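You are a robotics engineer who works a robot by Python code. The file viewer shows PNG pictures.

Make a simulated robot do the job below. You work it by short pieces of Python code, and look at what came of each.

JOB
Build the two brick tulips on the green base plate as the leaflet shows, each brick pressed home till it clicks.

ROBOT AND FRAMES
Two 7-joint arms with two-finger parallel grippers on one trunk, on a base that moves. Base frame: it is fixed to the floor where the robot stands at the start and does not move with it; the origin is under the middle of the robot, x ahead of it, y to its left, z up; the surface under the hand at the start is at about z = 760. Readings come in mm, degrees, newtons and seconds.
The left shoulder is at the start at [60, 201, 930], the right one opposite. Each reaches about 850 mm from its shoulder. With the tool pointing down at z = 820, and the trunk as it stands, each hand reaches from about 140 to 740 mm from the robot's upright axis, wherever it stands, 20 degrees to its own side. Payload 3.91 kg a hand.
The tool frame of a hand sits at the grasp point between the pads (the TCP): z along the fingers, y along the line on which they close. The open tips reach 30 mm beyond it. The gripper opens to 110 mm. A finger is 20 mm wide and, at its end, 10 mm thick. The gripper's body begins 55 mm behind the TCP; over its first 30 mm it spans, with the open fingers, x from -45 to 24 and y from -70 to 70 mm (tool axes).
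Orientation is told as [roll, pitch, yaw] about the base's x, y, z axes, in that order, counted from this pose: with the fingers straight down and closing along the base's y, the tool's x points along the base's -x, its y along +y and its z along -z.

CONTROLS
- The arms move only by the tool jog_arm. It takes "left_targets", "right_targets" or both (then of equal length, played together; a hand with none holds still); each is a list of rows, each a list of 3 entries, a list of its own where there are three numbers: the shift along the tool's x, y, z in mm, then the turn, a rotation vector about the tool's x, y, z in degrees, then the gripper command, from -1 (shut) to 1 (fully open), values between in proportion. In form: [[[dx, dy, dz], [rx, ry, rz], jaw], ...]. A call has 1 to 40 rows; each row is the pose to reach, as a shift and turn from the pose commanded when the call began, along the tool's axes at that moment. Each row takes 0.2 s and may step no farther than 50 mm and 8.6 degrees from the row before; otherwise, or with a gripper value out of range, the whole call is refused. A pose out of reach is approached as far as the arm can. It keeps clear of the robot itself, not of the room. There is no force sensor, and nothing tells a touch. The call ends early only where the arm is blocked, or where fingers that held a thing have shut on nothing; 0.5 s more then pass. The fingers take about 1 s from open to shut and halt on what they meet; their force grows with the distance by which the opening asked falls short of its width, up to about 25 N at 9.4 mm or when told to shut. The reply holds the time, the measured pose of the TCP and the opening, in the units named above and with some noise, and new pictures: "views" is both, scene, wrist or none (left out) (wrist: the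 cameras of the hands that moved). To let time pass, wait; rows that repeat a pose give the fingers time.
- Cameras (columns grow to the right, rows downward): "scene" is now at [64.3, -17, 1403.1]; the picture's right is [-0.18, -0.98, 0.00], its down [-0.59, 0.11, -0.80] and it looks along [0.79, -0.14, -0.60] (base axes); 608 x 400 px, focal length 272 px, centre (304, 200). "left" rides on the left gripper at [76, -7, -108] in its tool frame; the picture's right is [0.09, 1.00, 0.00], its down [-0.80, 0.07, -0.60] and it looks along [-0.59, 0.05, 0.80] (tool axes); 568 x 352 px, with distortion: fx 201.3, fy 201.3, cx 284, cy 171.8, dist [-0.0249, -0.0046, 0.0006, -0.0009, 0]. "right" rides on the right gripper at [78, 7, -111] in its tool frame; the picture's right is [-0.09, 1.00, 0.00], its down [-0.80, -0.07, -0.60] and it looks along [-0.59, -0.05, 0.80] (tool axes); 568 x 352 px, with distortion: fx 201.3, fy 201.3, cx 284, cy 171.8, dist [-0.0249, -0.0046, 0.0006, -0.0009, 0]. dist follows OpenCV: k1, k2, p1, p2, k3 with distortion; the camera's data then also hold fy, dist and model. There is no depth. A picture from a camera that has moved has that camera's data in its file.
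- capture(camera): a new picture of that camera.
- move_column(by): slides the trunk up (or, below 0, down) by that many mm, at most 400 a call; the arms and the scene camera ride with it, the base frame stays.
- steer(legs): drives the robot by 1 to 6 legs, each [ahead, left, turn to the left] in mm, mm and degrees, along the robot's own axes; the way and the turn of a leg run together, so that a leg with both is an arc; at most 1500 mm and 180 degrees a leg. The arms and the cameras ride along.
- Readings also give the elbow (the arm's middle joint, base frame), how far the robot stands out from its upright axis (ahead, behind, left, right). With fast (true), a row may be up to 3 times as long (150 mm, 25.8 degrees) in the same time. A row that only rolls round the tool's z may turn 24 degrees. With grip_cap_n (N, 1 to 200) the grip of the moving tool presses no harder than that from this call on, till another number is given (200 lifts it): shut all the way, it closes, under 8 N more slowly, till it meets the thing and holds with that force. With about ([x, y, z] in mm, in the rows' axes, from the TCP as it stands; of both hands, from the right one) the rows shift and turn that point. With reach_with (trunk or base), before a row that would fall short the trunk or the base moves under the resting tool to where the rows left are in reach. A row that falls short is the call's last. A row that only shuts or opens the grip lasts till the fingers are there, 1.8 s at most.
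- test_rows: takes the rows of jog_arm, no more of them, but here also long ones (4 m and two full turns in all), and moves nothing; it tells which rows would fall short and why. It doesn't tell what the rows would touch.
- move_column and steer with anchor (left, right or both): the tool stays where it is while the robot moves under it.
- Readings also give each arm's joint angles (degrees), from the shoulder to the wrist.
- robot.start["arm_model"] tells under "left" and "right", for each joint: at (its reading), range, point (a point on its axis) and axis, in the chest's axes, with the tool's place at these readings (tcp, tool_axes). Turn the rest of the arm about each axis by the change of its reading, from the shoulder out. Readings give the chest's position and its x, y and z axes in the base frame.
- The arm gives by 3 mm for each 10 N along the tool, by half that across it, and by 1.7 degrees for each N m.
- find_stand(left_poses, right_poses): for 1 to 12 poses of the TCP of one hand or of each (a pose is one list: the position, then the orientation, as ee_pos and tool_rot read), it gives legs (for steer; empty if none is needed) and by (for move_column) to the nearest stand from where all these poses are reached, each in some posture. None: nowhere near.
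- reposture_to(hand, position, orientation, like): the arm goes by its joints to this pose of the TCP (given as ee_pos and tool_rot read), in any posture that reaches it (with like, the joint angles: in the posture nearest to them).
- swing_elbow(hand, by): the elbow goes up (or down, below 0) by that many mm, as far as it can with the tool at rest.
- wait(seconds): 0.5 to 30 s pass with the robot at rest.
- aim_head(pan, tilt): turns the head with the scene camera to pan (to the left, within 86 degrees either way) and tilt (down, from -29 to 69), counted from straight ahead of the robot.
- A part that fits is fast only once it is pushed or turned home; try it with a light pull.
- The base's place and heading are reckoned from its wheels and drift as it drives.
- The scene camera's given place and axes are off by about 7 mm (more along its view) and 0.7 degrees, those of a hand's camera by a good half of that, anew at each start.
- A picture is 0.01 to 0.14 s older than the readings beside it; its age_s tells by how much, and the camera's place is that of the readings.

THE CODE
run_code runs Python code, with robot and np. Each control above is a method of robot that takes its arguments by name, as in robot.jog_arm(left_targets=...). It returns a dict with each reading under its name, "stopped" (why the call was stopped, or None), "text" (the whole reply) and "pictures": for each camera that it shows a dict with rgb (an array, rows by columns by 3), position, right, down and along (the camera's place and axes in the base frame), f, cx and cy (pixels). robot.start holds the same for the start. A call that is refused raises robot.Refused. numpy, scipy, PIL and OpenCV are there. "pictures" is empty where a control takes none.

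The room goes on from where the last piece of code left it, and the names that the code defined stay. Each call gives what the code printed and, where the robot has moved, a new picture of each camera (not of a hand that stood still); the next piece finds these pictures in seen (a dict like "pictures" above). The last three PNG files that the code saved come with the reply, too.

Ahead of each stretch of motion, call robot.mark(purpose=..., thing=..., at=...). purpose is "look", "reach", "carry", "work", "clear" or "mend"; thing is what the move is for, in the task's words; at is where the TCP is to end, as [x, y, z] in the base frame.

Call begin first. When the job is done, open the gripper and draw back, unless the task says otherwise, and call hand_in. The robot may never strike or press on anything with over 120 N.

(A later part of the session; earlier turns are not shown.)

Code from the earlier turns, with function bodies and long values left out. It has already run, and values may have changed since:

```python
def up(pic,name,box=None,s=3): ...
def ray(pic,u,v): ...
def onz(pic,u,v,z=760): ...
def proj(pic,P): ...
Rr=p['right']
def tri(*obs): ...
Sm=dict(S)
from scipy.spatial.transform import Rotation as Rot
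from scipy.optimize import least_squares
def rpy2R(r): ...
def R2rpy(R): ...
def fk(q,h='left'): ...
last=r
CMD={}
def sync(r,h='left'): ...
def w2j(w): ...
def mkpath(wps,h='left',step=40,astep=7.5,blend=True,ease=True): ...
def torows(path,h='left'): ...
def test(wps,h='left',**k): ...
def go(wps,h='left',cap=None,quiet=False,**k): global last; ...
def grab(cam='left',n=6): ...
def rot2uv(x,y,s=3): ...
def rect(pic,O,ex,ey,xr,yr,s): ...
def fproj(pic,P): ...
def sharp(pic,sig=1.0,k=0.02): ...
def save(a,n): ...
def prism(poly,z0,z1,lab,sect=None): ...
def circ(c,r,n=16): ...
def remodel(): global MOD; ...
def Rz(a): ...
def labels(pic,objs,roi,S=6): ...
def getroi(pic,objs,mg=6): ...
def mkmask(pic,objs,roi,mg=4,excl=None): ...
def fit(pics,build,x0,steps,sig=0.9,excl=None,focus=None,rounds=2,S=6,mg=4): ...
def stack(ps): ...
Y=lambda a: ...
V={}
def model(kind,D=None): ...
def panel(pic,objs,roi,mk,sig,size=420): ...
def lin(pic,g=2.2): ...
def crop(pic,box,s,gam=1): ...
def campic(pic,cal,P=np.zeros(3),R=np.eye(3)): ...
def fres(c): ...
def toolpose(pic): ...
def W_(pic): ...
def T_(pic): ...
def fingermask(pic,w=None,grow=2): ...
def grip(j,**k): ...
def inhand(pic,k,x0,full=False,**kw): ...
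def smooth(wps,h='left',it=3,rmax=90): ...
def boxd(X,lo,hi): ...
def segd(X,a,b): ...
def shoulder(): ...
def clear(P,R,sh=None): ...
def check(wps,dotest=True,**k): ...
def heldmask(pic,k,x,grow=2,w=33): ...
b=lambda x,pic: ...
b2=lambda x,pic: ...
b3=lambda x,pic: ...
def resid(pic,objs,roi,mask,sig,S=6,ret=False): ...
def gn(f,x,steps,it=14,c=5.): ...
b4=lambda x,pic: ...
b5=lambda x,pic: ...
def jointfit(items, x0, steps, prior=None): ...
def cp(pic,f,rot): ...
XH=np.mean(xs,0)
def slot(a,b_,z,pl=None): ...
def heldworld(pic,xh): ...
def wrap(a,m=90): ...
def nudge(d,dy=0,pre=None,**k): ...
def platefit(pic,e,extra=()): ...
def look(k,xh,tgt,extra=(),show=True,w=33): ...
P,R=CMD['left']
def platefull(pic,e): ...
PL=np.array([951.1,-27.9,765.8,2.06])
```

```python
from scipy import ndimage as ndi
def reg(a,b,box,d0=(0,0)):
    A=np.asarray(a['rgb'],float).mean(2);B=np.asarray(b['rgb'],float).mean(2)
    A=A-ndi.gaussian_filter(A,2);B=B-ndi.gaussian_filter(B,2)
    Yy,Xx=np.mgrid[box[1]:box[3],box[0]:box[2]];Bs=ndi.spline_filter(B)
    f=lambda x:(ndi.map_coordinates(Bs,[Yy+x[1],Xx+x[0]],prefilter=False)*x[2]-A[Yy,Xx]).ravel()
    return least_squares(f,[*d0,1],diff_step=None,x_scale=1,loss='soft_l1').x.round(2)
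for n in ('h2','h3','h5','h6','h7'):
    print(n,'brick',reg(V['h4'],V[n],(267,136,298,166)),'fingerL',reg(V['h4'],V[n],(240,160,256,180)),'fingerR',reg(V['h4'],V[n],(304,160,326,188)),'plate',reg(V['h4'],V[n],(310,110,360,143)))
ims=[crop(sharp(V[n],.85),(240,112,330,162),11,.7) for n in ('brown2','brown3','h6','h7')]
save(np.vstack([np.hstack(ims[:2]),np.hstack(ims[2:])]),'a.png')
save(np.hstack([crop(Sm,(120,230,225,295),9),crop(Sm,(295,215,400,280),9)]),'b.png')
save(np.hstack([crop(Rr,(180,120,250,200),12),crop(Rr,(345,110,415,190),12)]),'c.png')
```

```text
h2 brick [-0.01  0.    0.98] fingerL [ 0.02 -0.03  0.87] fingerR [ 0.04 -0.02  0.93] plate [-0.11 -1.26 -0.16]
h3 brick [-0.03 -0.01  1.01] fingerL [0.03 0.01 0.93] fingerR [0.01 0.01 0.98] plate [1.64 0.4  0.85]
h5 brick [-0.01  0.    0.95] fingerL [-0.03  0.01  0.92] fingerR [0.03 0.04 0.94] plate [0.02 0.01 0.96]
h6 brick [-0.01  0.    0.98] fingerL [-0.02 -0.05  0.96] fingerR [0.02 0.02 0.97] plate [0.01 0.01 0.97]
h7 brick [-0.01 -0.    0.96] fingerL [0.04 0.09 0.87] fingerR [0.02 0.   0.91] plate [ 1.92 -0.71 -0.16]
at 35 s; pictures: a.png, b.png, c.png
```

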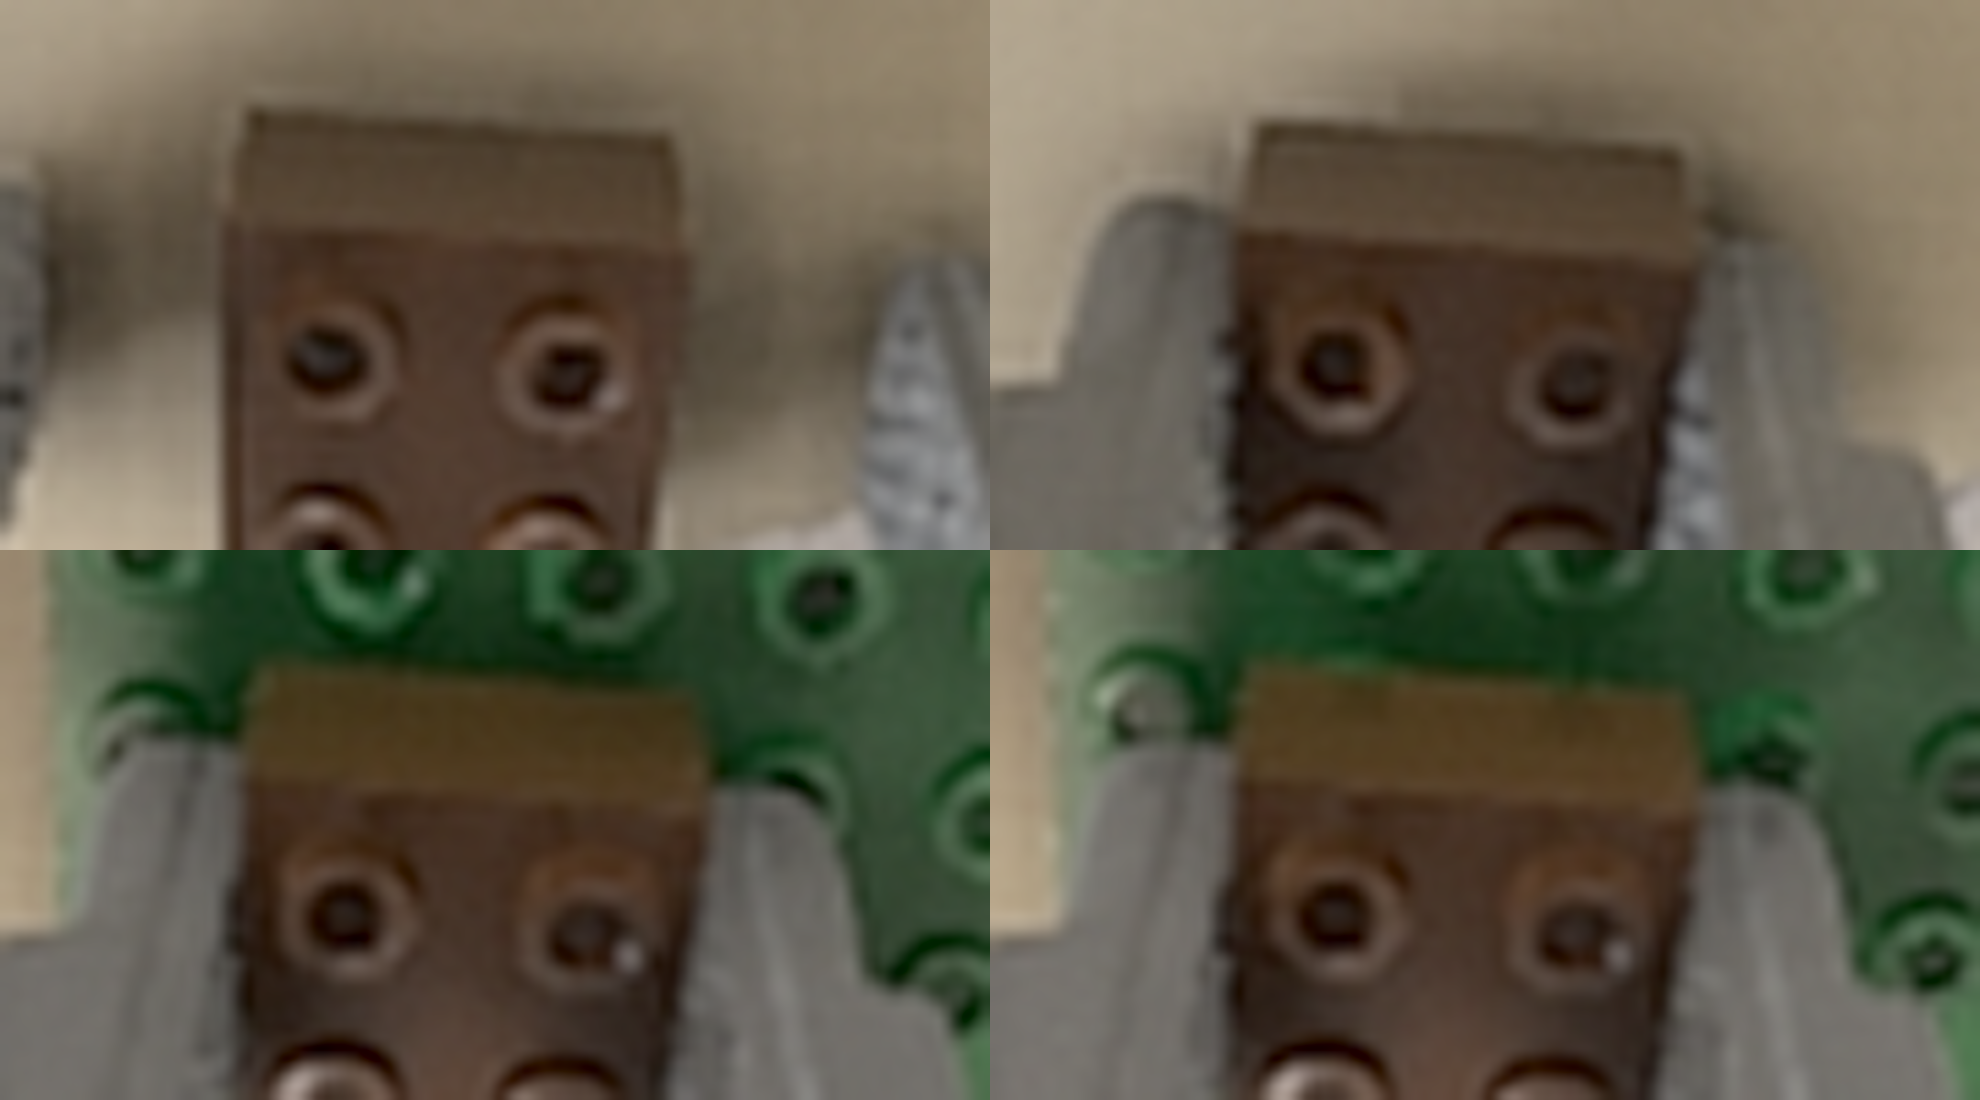

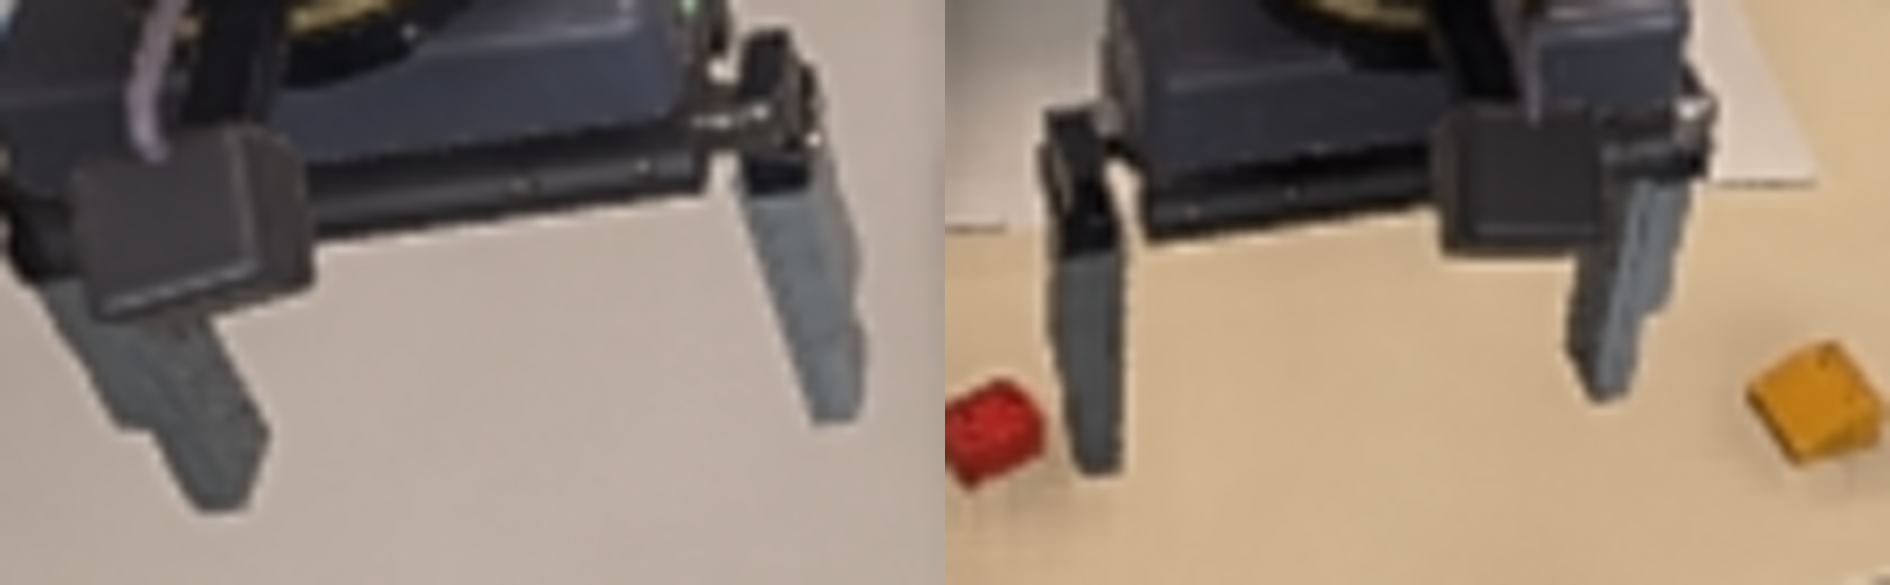

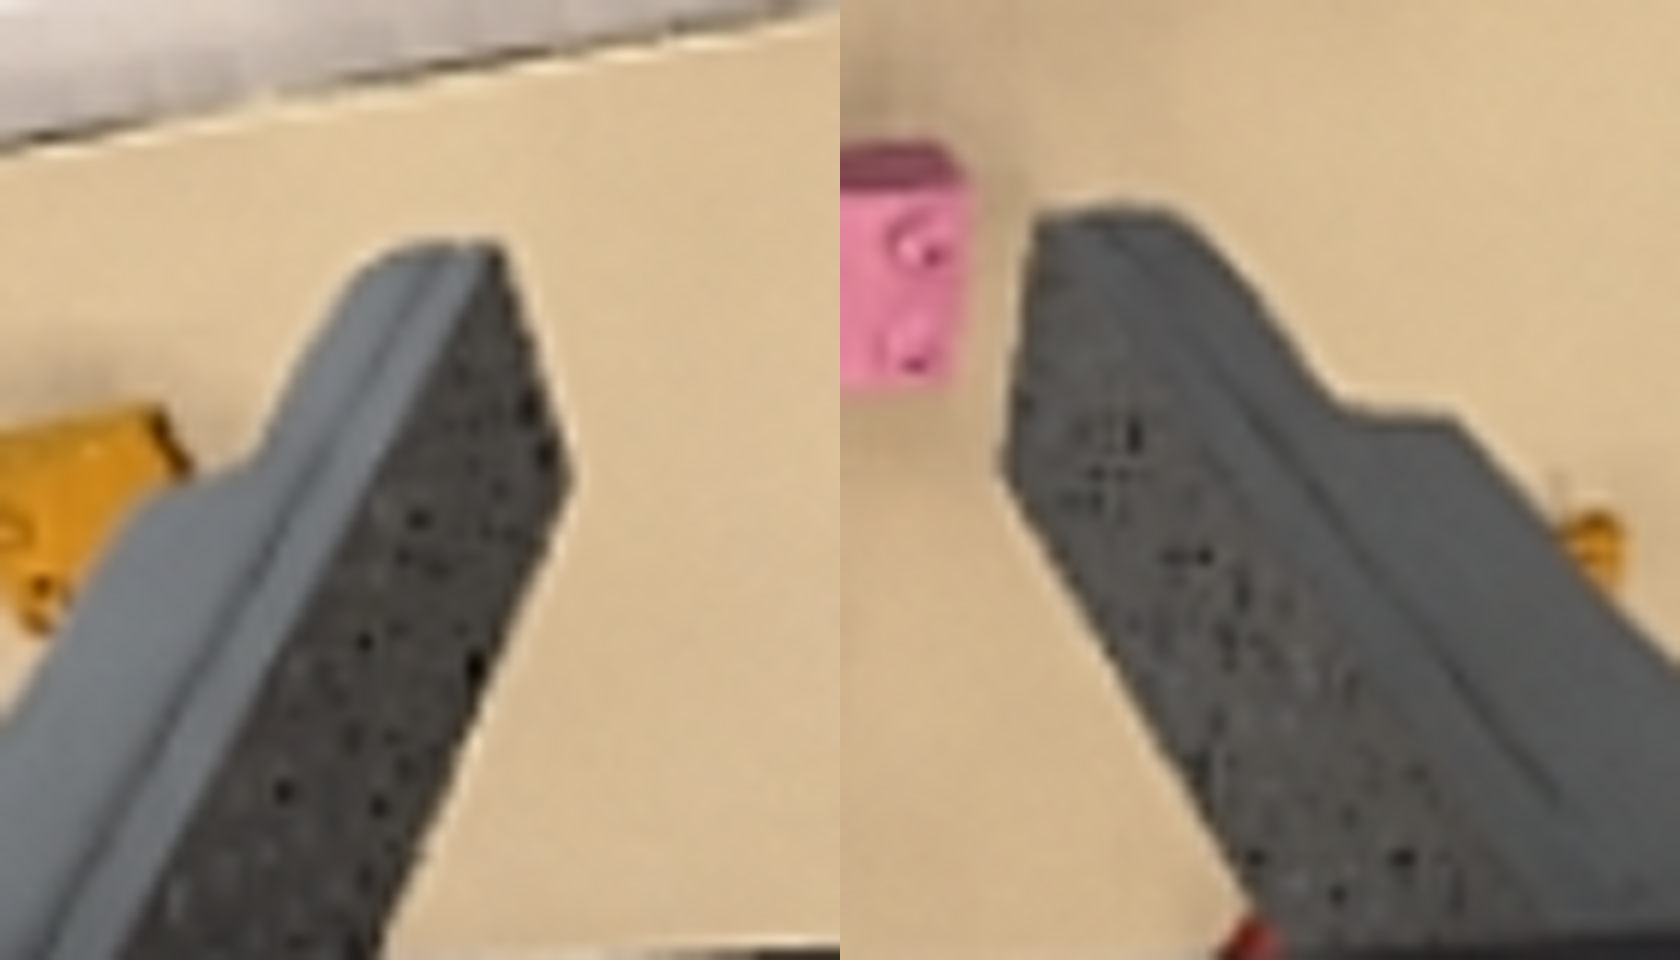

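```python
robot.mark(purpose='mend',thing='brown 2x2 brick',at=[933,20,813])
r=go([([933,20.3,807.5],None,None,3)],ease=False)
V['h8']=look('b22',XH,(-16,48,0),show=False)
r=grip(w2j(42))
V['h9']=h9=grab()
print('brick shift',reg(V['h8'],h9,(267,136,298,166)))
def onplate(pic,k,tgt,an=0,extra=(),dz=1.5):
    e=fingermask(pic);q=W_(pic)
    bb=lambda x,q:[(MOD['base'],x[:3],Rz(x[3]))]+[(MOD[k_],slot(a,b_,z,x),Rz(x[3]+an_)) for k_,a,b_,z,an_ in extra]+[(MOD[k],slot(tgt[0]+x[4],tgt[1]+x[5],tgt[2]+x[6],x),Rz(x[3]+an+x[7]))]
    x,rms,cov=fit(q,bb,[*PL,0,0,dz,0],[.3,.3,1,.5,.3,.3,1,1],sig=.95,excl=e,S=4);print('free',x.round(2),round(rms,2))
    b2_=lambda x,q:bb(np.r_[x[:4],0,0,x[4],0],q)
    x2,rms,cov=fit(q,b2_,[*x[:4],x[6]],[.3,.3,1,.5,1],sig=.95,excl=e,S=4,rounds=1);print('centred',x2.round(2),round(rms,2))
    save(panel(*fit.last[0],size=700),'b.png');return x2
onplate(h9,'b22',(-16,48,0));up(sharp(h9),'a.png',(214,80,394,210),8)
```

```text
t 35.7 cmd [933.   20.3 807.5] [  0.    0.  -87.9] meas [933.2, 19.5, 809.0] [0.0, 0.1, -87.8] w 30.7 q [69.5, 61.7, -31.4, 46.8, 29.0, 57.1, -113.2] elbow [696.6, -94.4, 1183.7] chest [155.9, -140.1, 1130.5]
inhand [-0.65 -0.22 33.72  0.13] 3.25
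plate [950.4  -28.62 765.03   1.98] 3.29
need [ 0.02 -0.35 -4.16] -0.28 tool-cmd [-0.06 -0.57  1.41]
t 36.5 cmd [933.   20.3 807.5] [  0.    0.  -87.9] meas [933.7, 19.1, 809.0] [0.1, 0.1, -87.8] w 42.0 q [69.5, 61.8, -31.4, 46.6, 29.0, 57.0, -113.2] elbow [695.3, -94.1, 1183.8] chest [155.8, -140.1, 1130.5]
brick shift [ 9.98  4.14 -0.3 ]
free [956.63 -28.6  765.35   2.3   -6.01   6.92  10.78  -2.81] 3.51
centred [956.5  -28.44 765.61   2.25   3.92] 3.06
at 37 s; pictures: scene, left, b.png, a.png
```

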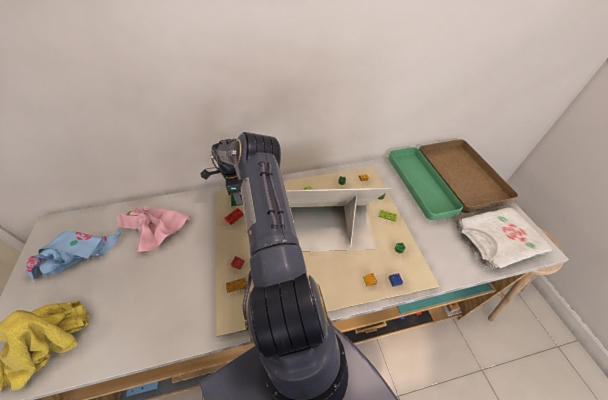

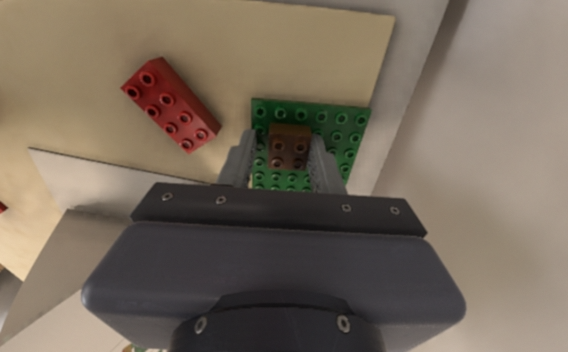

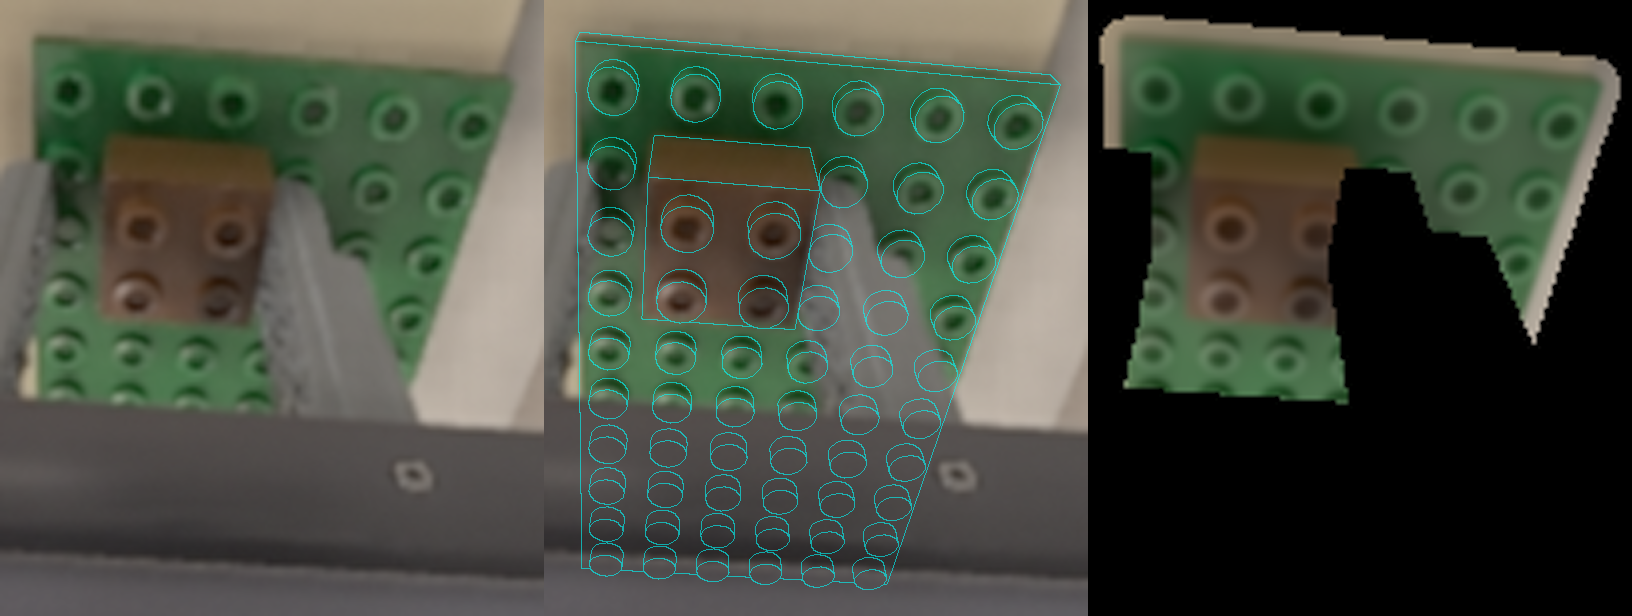

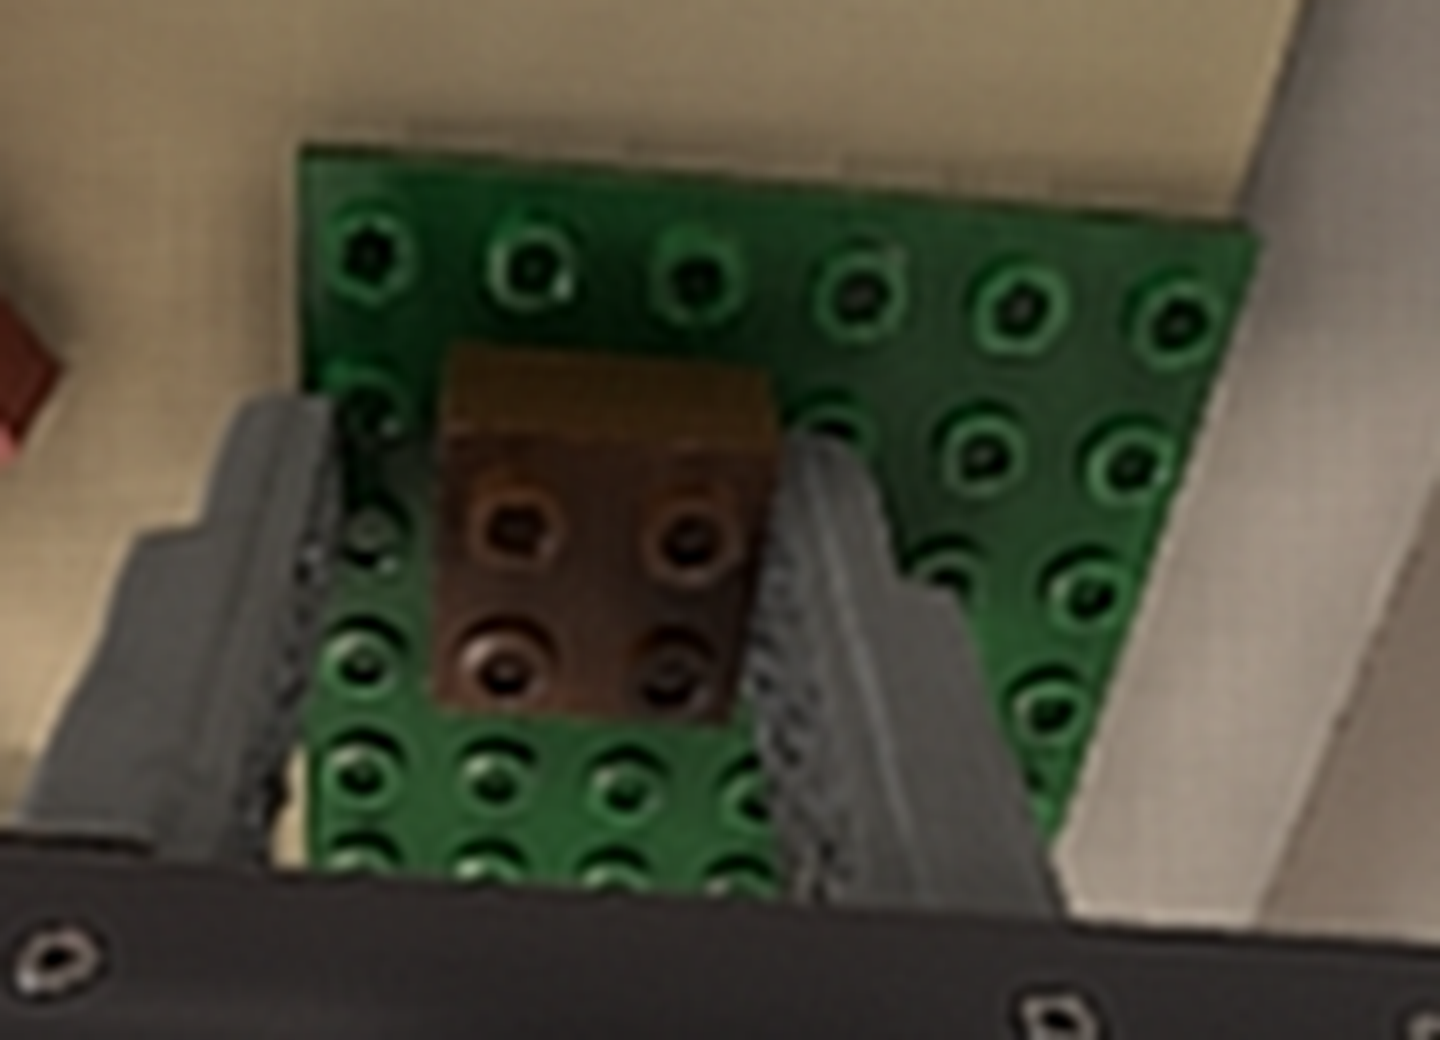

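```python
PL=np.array([956.5,-28.44,765.6,2.25]);TIP=33.4
robot.mark(purpose='mend',thing='brown 2x2 brick',at=[938,19,815])
r=go([([933.5,20.1,811],None,None,4),([938.2,19.4,815],None,None,4)],ease=False)
r=grip(-1)
V['h10']=look('b22',[0,0,40,0],(-16,48,0))
```

```text
t 37.4 cmd [938.2  19.4 815. ] [  0.    0.  -87.9] meas [937.7, 18.5, 815.2] [0.0, 0.1, -87.8] w 41.9 q [69.6, 61.6, -31.6, 45.3, 28.7, 58.5, -112.6] elbow [694.2, -92.9, 1184.1] chest [156.0, -140.0, 1130.4]
t 38.5 cmd [938.2  19.4 815. ] [  0.    0.  -87.9] meas [938.7, 18.9, 815.7] [0.2, 0.0, -87.9] w 30.6 q [69.6, 61.6, -31.5, 45.4, 28.7, 58.1, -112.6] elbow [694.2, -92.9, 1184.1] chest [156.0, -140.0, 1130.4]
inhand [-0.21 -0.47 40.17 -0.65] 2.94
plate [957.26 -28.5  766.04   2.27] 3.33
need [ 0.37 -0.1  -3.82] 0.84 tool-cmd [ 1.16 -0.34  1.03]
at 39 s; pictures: scene, left, b.png, a.png
```

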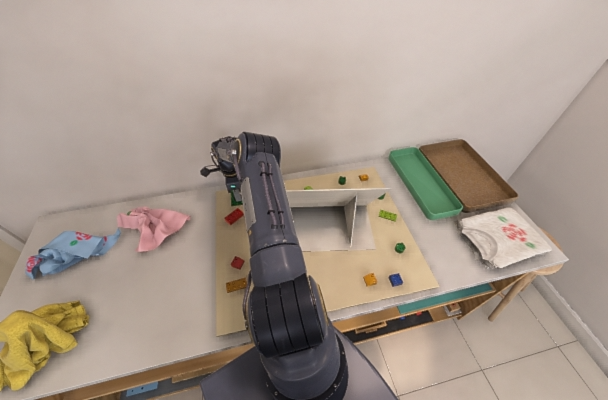

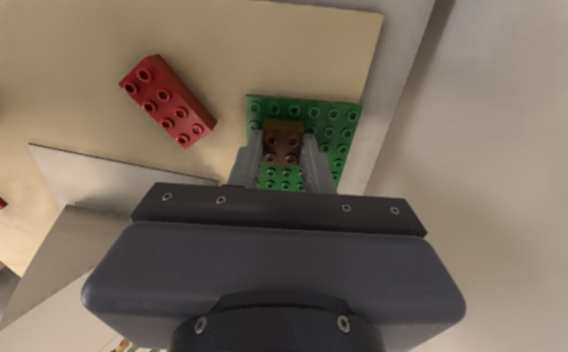

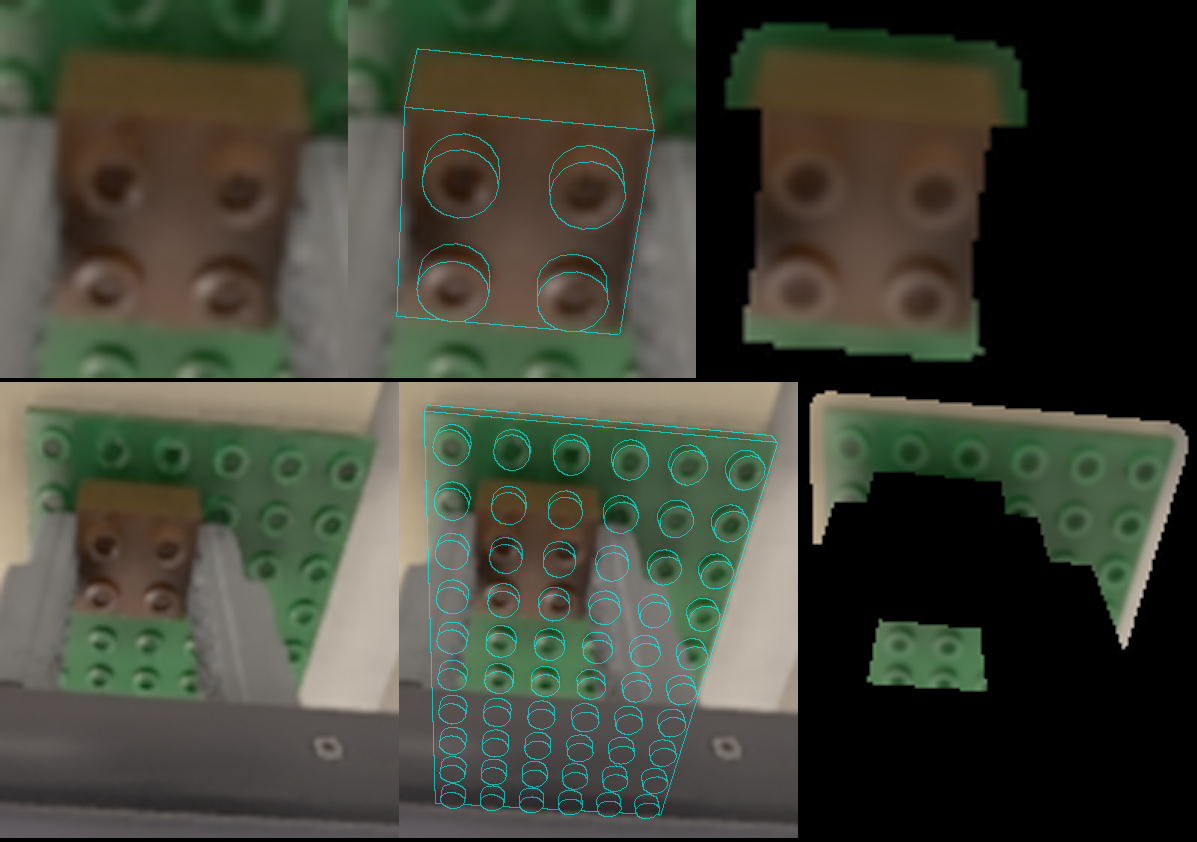

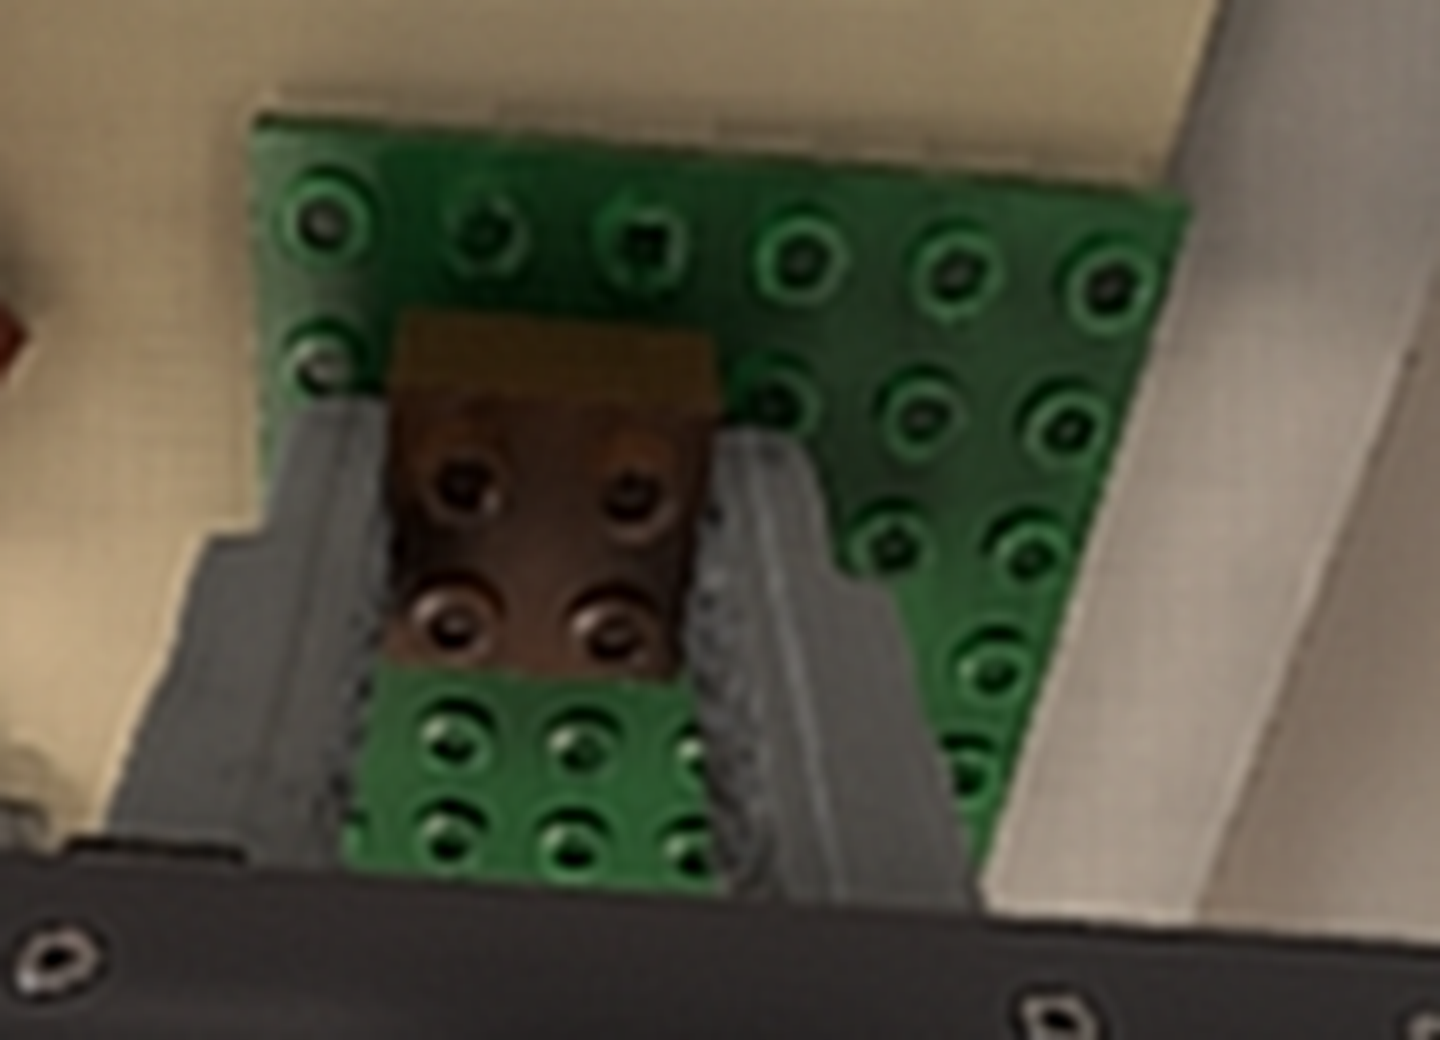

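```python
robot.mark(purpose='work',thing='brown 2x2 brick',at=[938,19,811])
P,R=CMD['left']
r=go([(P+[0.3,0,-12],None)],step=3,ease=False)
V['h11']=look('b22',[0,0,40,0],(-16,48,0))
print('brick shift',reg(V['h10'],V['h11'],(267,131,298,161)))
```

```text
t 39.8 cmd [938.5  19.4 803. ] [  0.    0.  -87.9] meas [939.6, 20.5, 812.5] [0.2, 0.3, -87.9] w 30.6 q [69.8, 62.4, -31.4, 44.5, 28.6, 58.1, -112.3] elbow [696.8, -92.1, 1180.7] chest [154.4, -141.0, 1131.0]
inhand [-0.15 -0.46 40.04 -0.49] 3.1
plate [957.63 -27.35 765.79   2.32] 3.1
need [ 0.38 -0.33 -0.76] 0.71 tool-cmd [1.12 0.81 9.6 ]
brick shift [0.05 0.01 0.97]
at 40 s; pictures: scene, left, b.png, a.png
```

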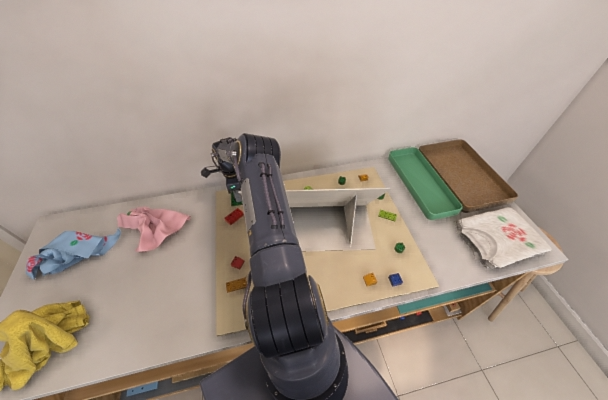

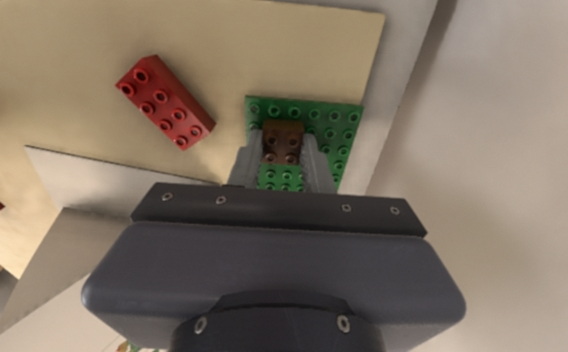

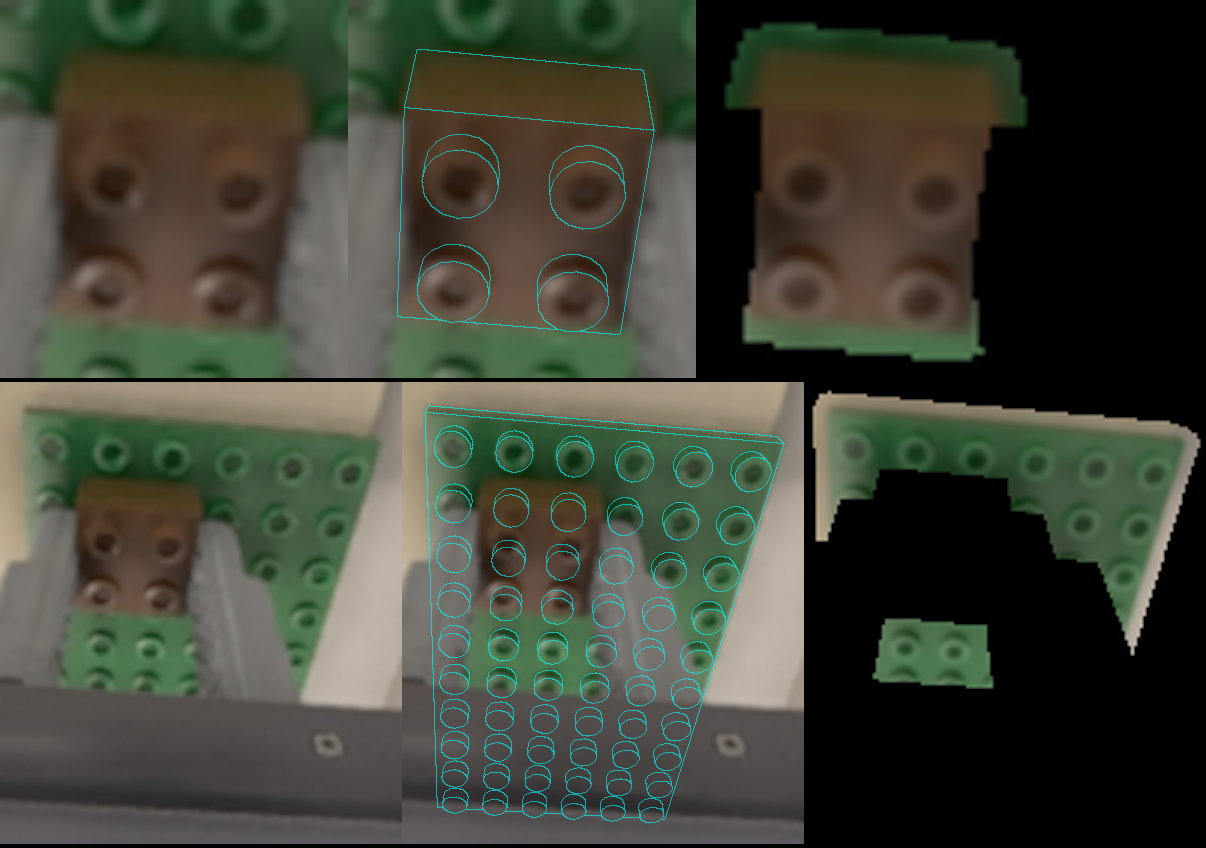

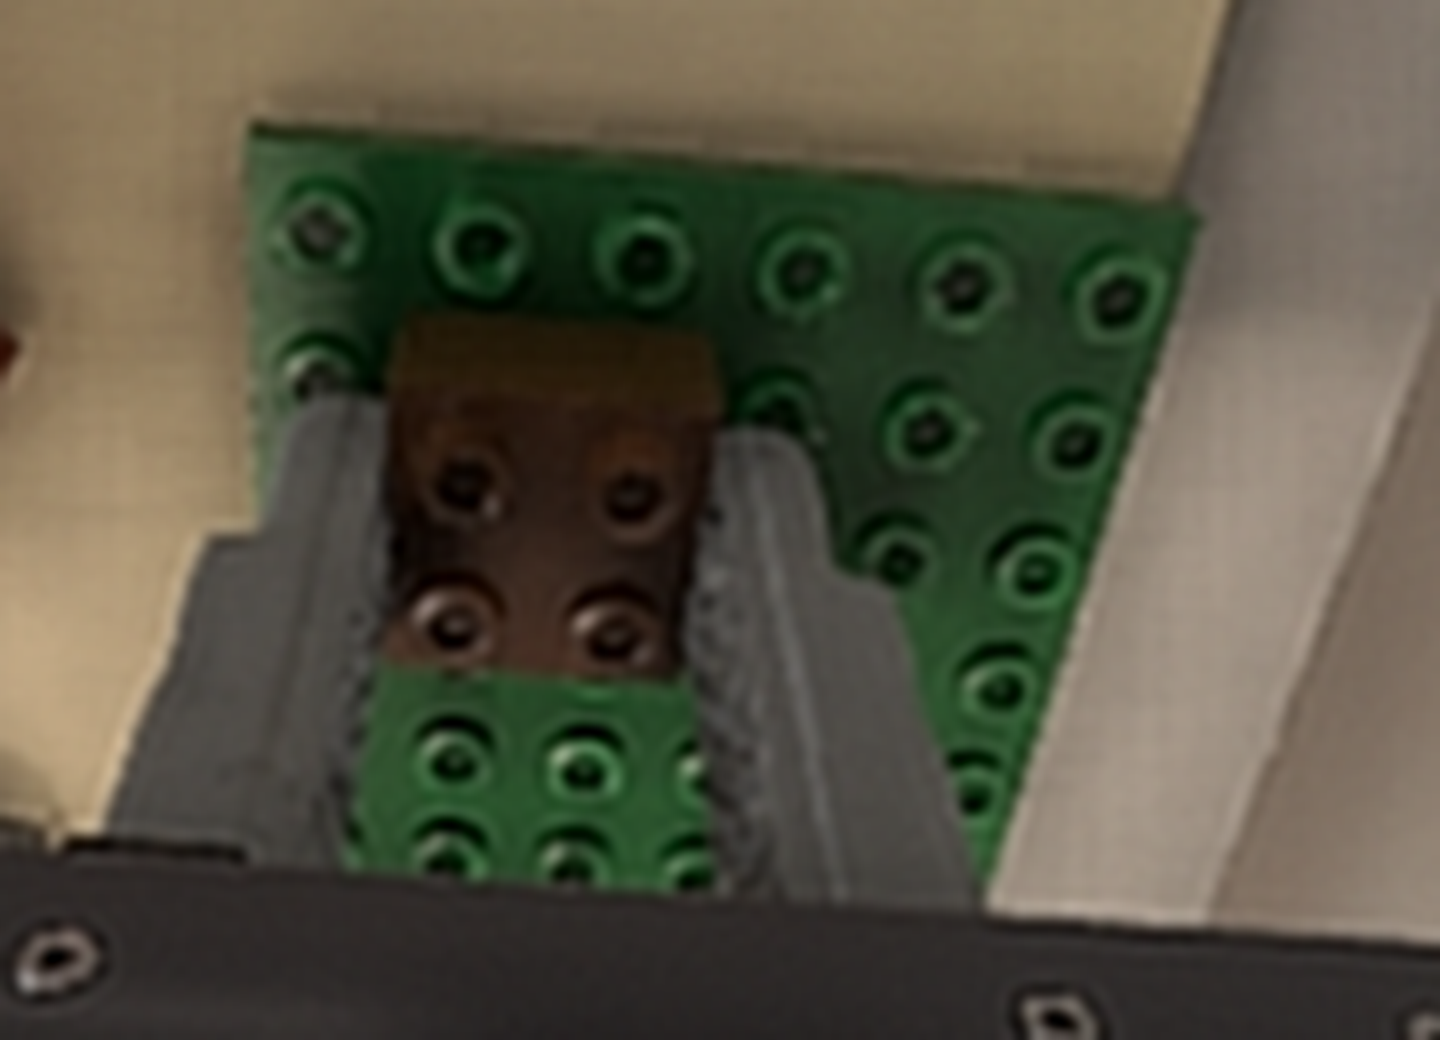

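```python
PL=np.array([957.6,-27.4,765.8,2.3])
r=go([([938.5,19.8,811],None,None,8),([938.5,19.8,816],None,None,3)],ease=False)
V['h12']=look('b22',[0,0,40,0],(-16,48,0))
print('brick shift',reg(V['h11'],V['h12'],(267,131,298,161)),'plate shift',reg(V['h11'],V['h12'],(310,108,355,143)))
print(platefull(V['h12'],heldmask(V['h12'],'b22',[0,0,40,0]))[0].round(2))
```

```text
t 40.7 cmd [938.5  19.8 816. ] [  0.    0.  -87.9] meas [938.4, 20.0, 816.0] [0.1, 0.2, -87.9] w 30.6 q [68.9, 61.7, -33.4, 45.7, 30.7, 58.4, -113.5] elbow [696.1, -91.3, 1186.7] chest [155.6, -139.6, 1127.7]
inhand [-0.25 -0.45 40.19 -0.56] 3.17
plate [956.08 -27.2  769.61   2.25] 3.18
need [ 0.28 -0.06 -0.42] 0.73 tool-cmd [-0.2   0.51  0.23]
brick shift [0.   0.   0.97] plate shift [0.01 0.06 0.93]
[956.01 -26.99 769.61   2.28   0.51   0.19]
at 41 s; pictures: scene, left, b.png, a.png
```

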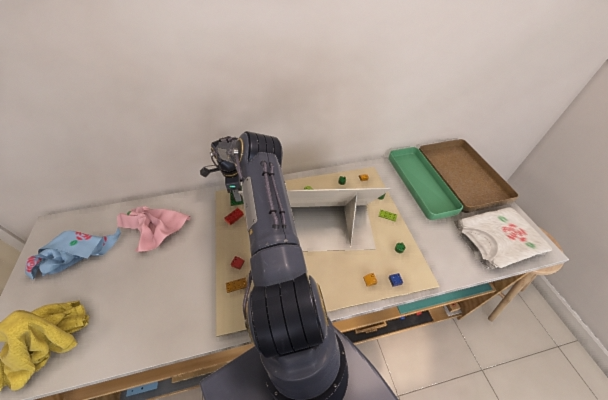

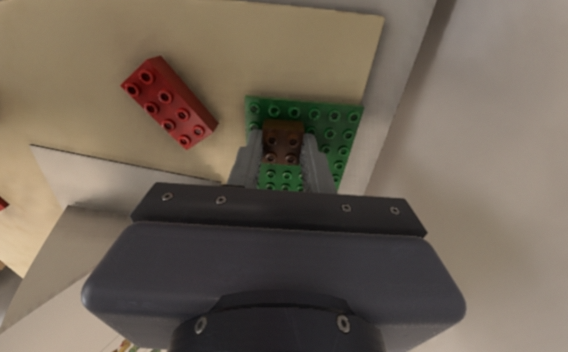

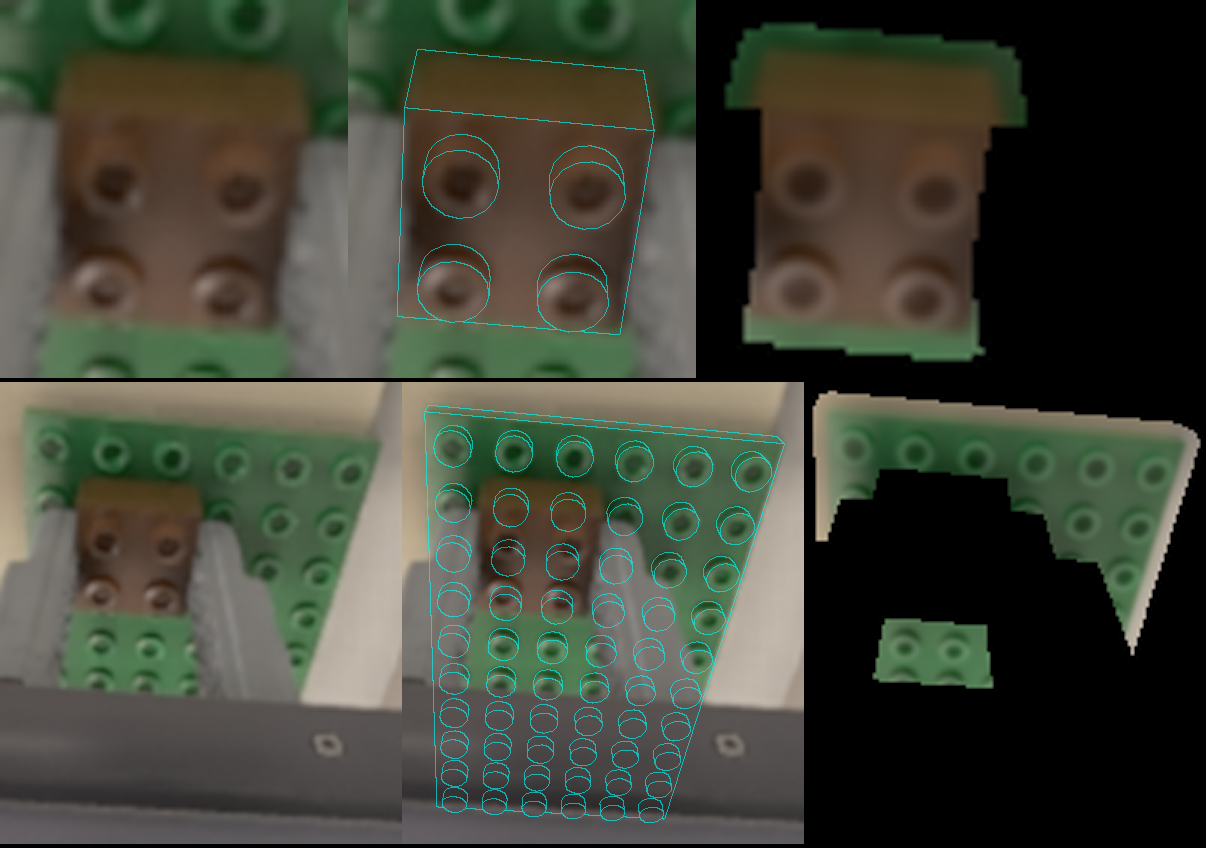

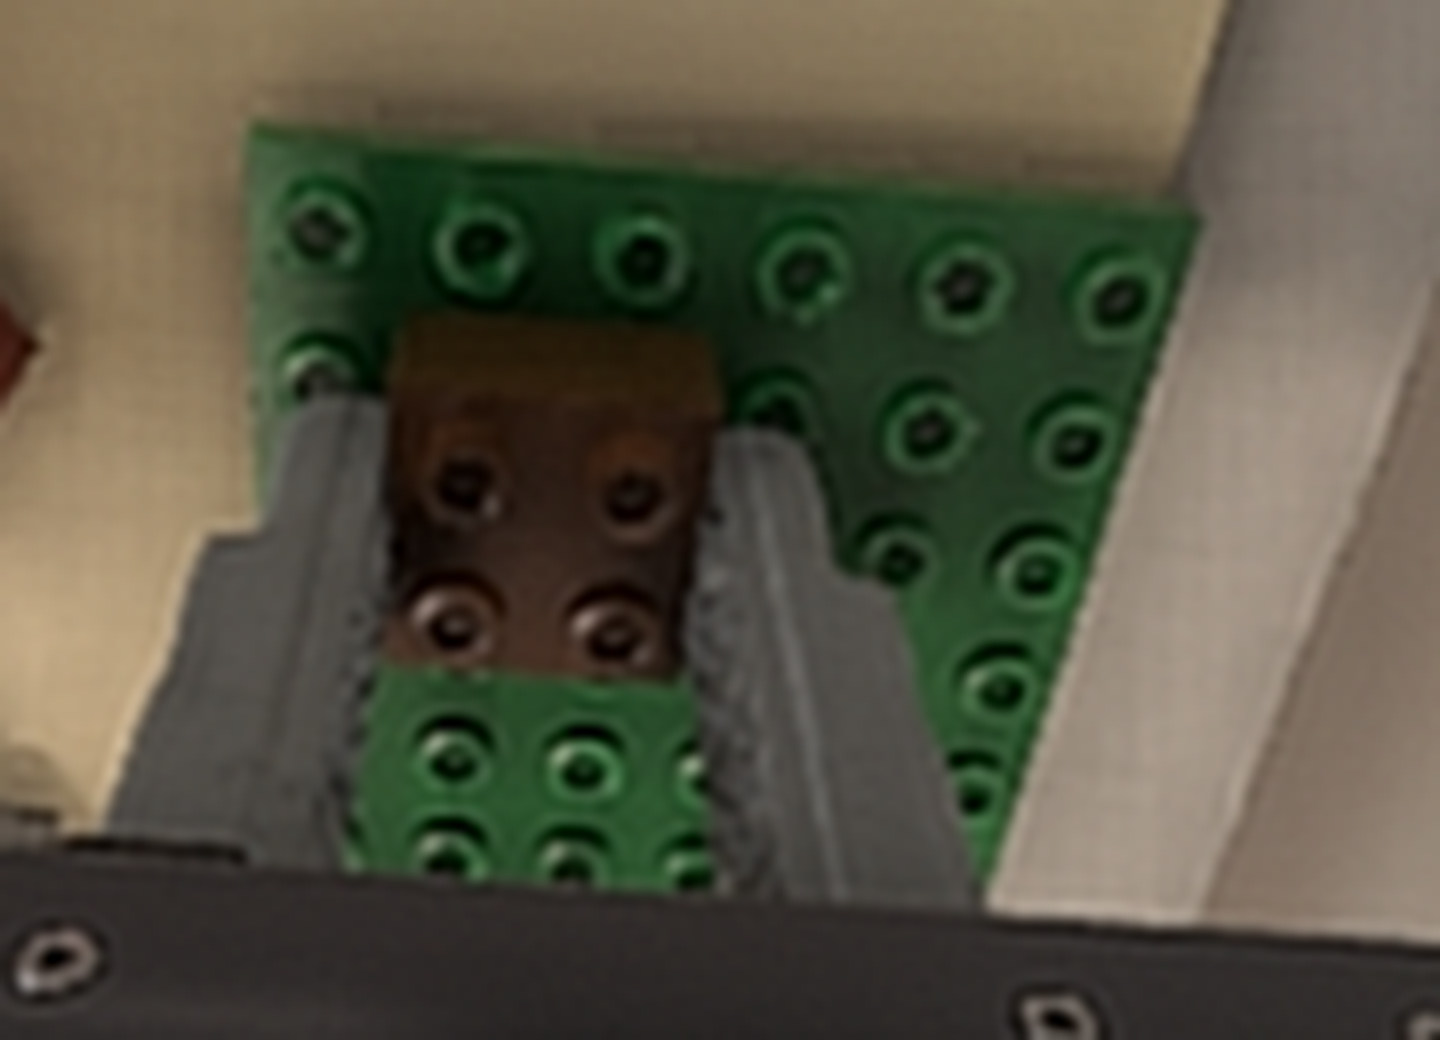

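```python
robot.mark(purpose='work',thing='brown 2x2 brick',at=[927,20,812])
r=go([([928,19.8,815.5],None,None,8),([927,19.8,811.3],None,None,4)],ease=False)
robot.mark(purpose='clear',thing='brown 2x2 brick',at=[927,20,860])
r=grip(w2j(56))
V['d1']=grab()
PL=np.array([945,-27.4,765.8,2.3])
x=onplate(V['d1'],'b22',(-16,48,0),dz=0);PL=x[:4]
ZT=765.7
def tilted(yaw,pitch): return rpy2R([0,-pitch,yaw])
for n,c in dict(g3=(963,-405),g2=(861,-530),os2=(972,-499),lime=(938,-258),limeT=(977,-26)).items():
    az=np.degrees(np.arctan2(c[1]+119,c[0]-364)) if n[0]=='g' else 2
    for pt in (0,8,12,16,20,25,30):
        R=tilted(az,pt);P=np.array([*c,ZT+8])-33.4*R[:,2]
        print(n,pt,np.round(clear(P,R)))
```

```text
t 42.1 cmd [927.   19.8 811.3] [  0.    0.  -87.9] meas [926.9, 20.4, 813.0] [0.2, 0.2, -87.9] w 30.6 q [68.3, 60.4, -33.0, 50.1, 30.8, 55.7, -114.9] elbow [695.2, -96.6, 1192.6] chest [155.3, -139.6, 1127.8]
t 42.9 cmd [927.   19.8 811.3] [  0.    0.  -87.9] meas [926.2, 20.7, 811.5] [0.1, 0.2, -87.9] w 55.4 q [68.3, 60.5, -33.0, 50.0, 30.8, 55.7, -114.8] elbow [696.3, -96.2, 1192.6] chest [155.5, -139.6, 1127.7]
free [944.49 -26.5  766.17   2.26  -0.28   0.85   2.01  -0.25] 3.57
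centred [944.43 -26.36 766.4    2.26   0.51] 3.58
g3 0 [ 96. -14.  17. 675.]
g3 8 [ 75.  17.  28. 643.]
g3 12 [ 65.  36.  34. 627.]
g3 16 [ 56.  42.  40. 612.]
g3 20 [ 46.  43.  46. 598.]
g3 25 [ 35.  39.  52. 581.]
g3 30 [ 22.  31.  52. 565.]
g2 0 [ 36. -24. 117. 657.]
g2 8 [ 16.  16. 126. 625.]
g2 12 [  5.  18. 131. 609.]
g2 16 [  0.  16. 136. 594.]
g2 20 [  0.  10. 141. 580.]
g2 25 [  0.   1. 147. 563.]
g2 30 [  0. -11. 153. 548.]
os2 0 [118. -15.  39. 728.]
os2 8 [ 98. -16.  52. 701.]
os2 12 [ 88. -20.  58. 689.]
os2 16 [ 78. -24.  65. 677.]
os2 20 [ 70. -29.  66. 665.]
os2 25 [ 59. -37.  66. 652.]
os2 30 [ 48. -14.  66. 641.]
lime 0 [ 58.  64.  62. 602.]
lime 8 [ 37.  66.  75. 572.]
lime 12 [ 27.  62.  81. 557.]
lime 16 [ 18.  55.  88. 543.]
lime 20 [  8.  47.  89. 529.]
lime 25 [  0.  35.  89. 514.]
lime 30 [  0.  21.  89. 500.]
limeT 0 [ 69.  38.  12. 630.]
limeT 8 [ 48.  53.  25. 598.]
limeT 12 [ 38.  53.  32. 583.]
limeT 16 [ 28.  49.  39. 568.]
limeT 20 [ 19.  43.  39. 554.]
limeT 25 [  7.  32.  39. 538.]
limeT 30 [  0.  20.  40. 523.]
at 43 s; pictures: scene, left, b.png
```

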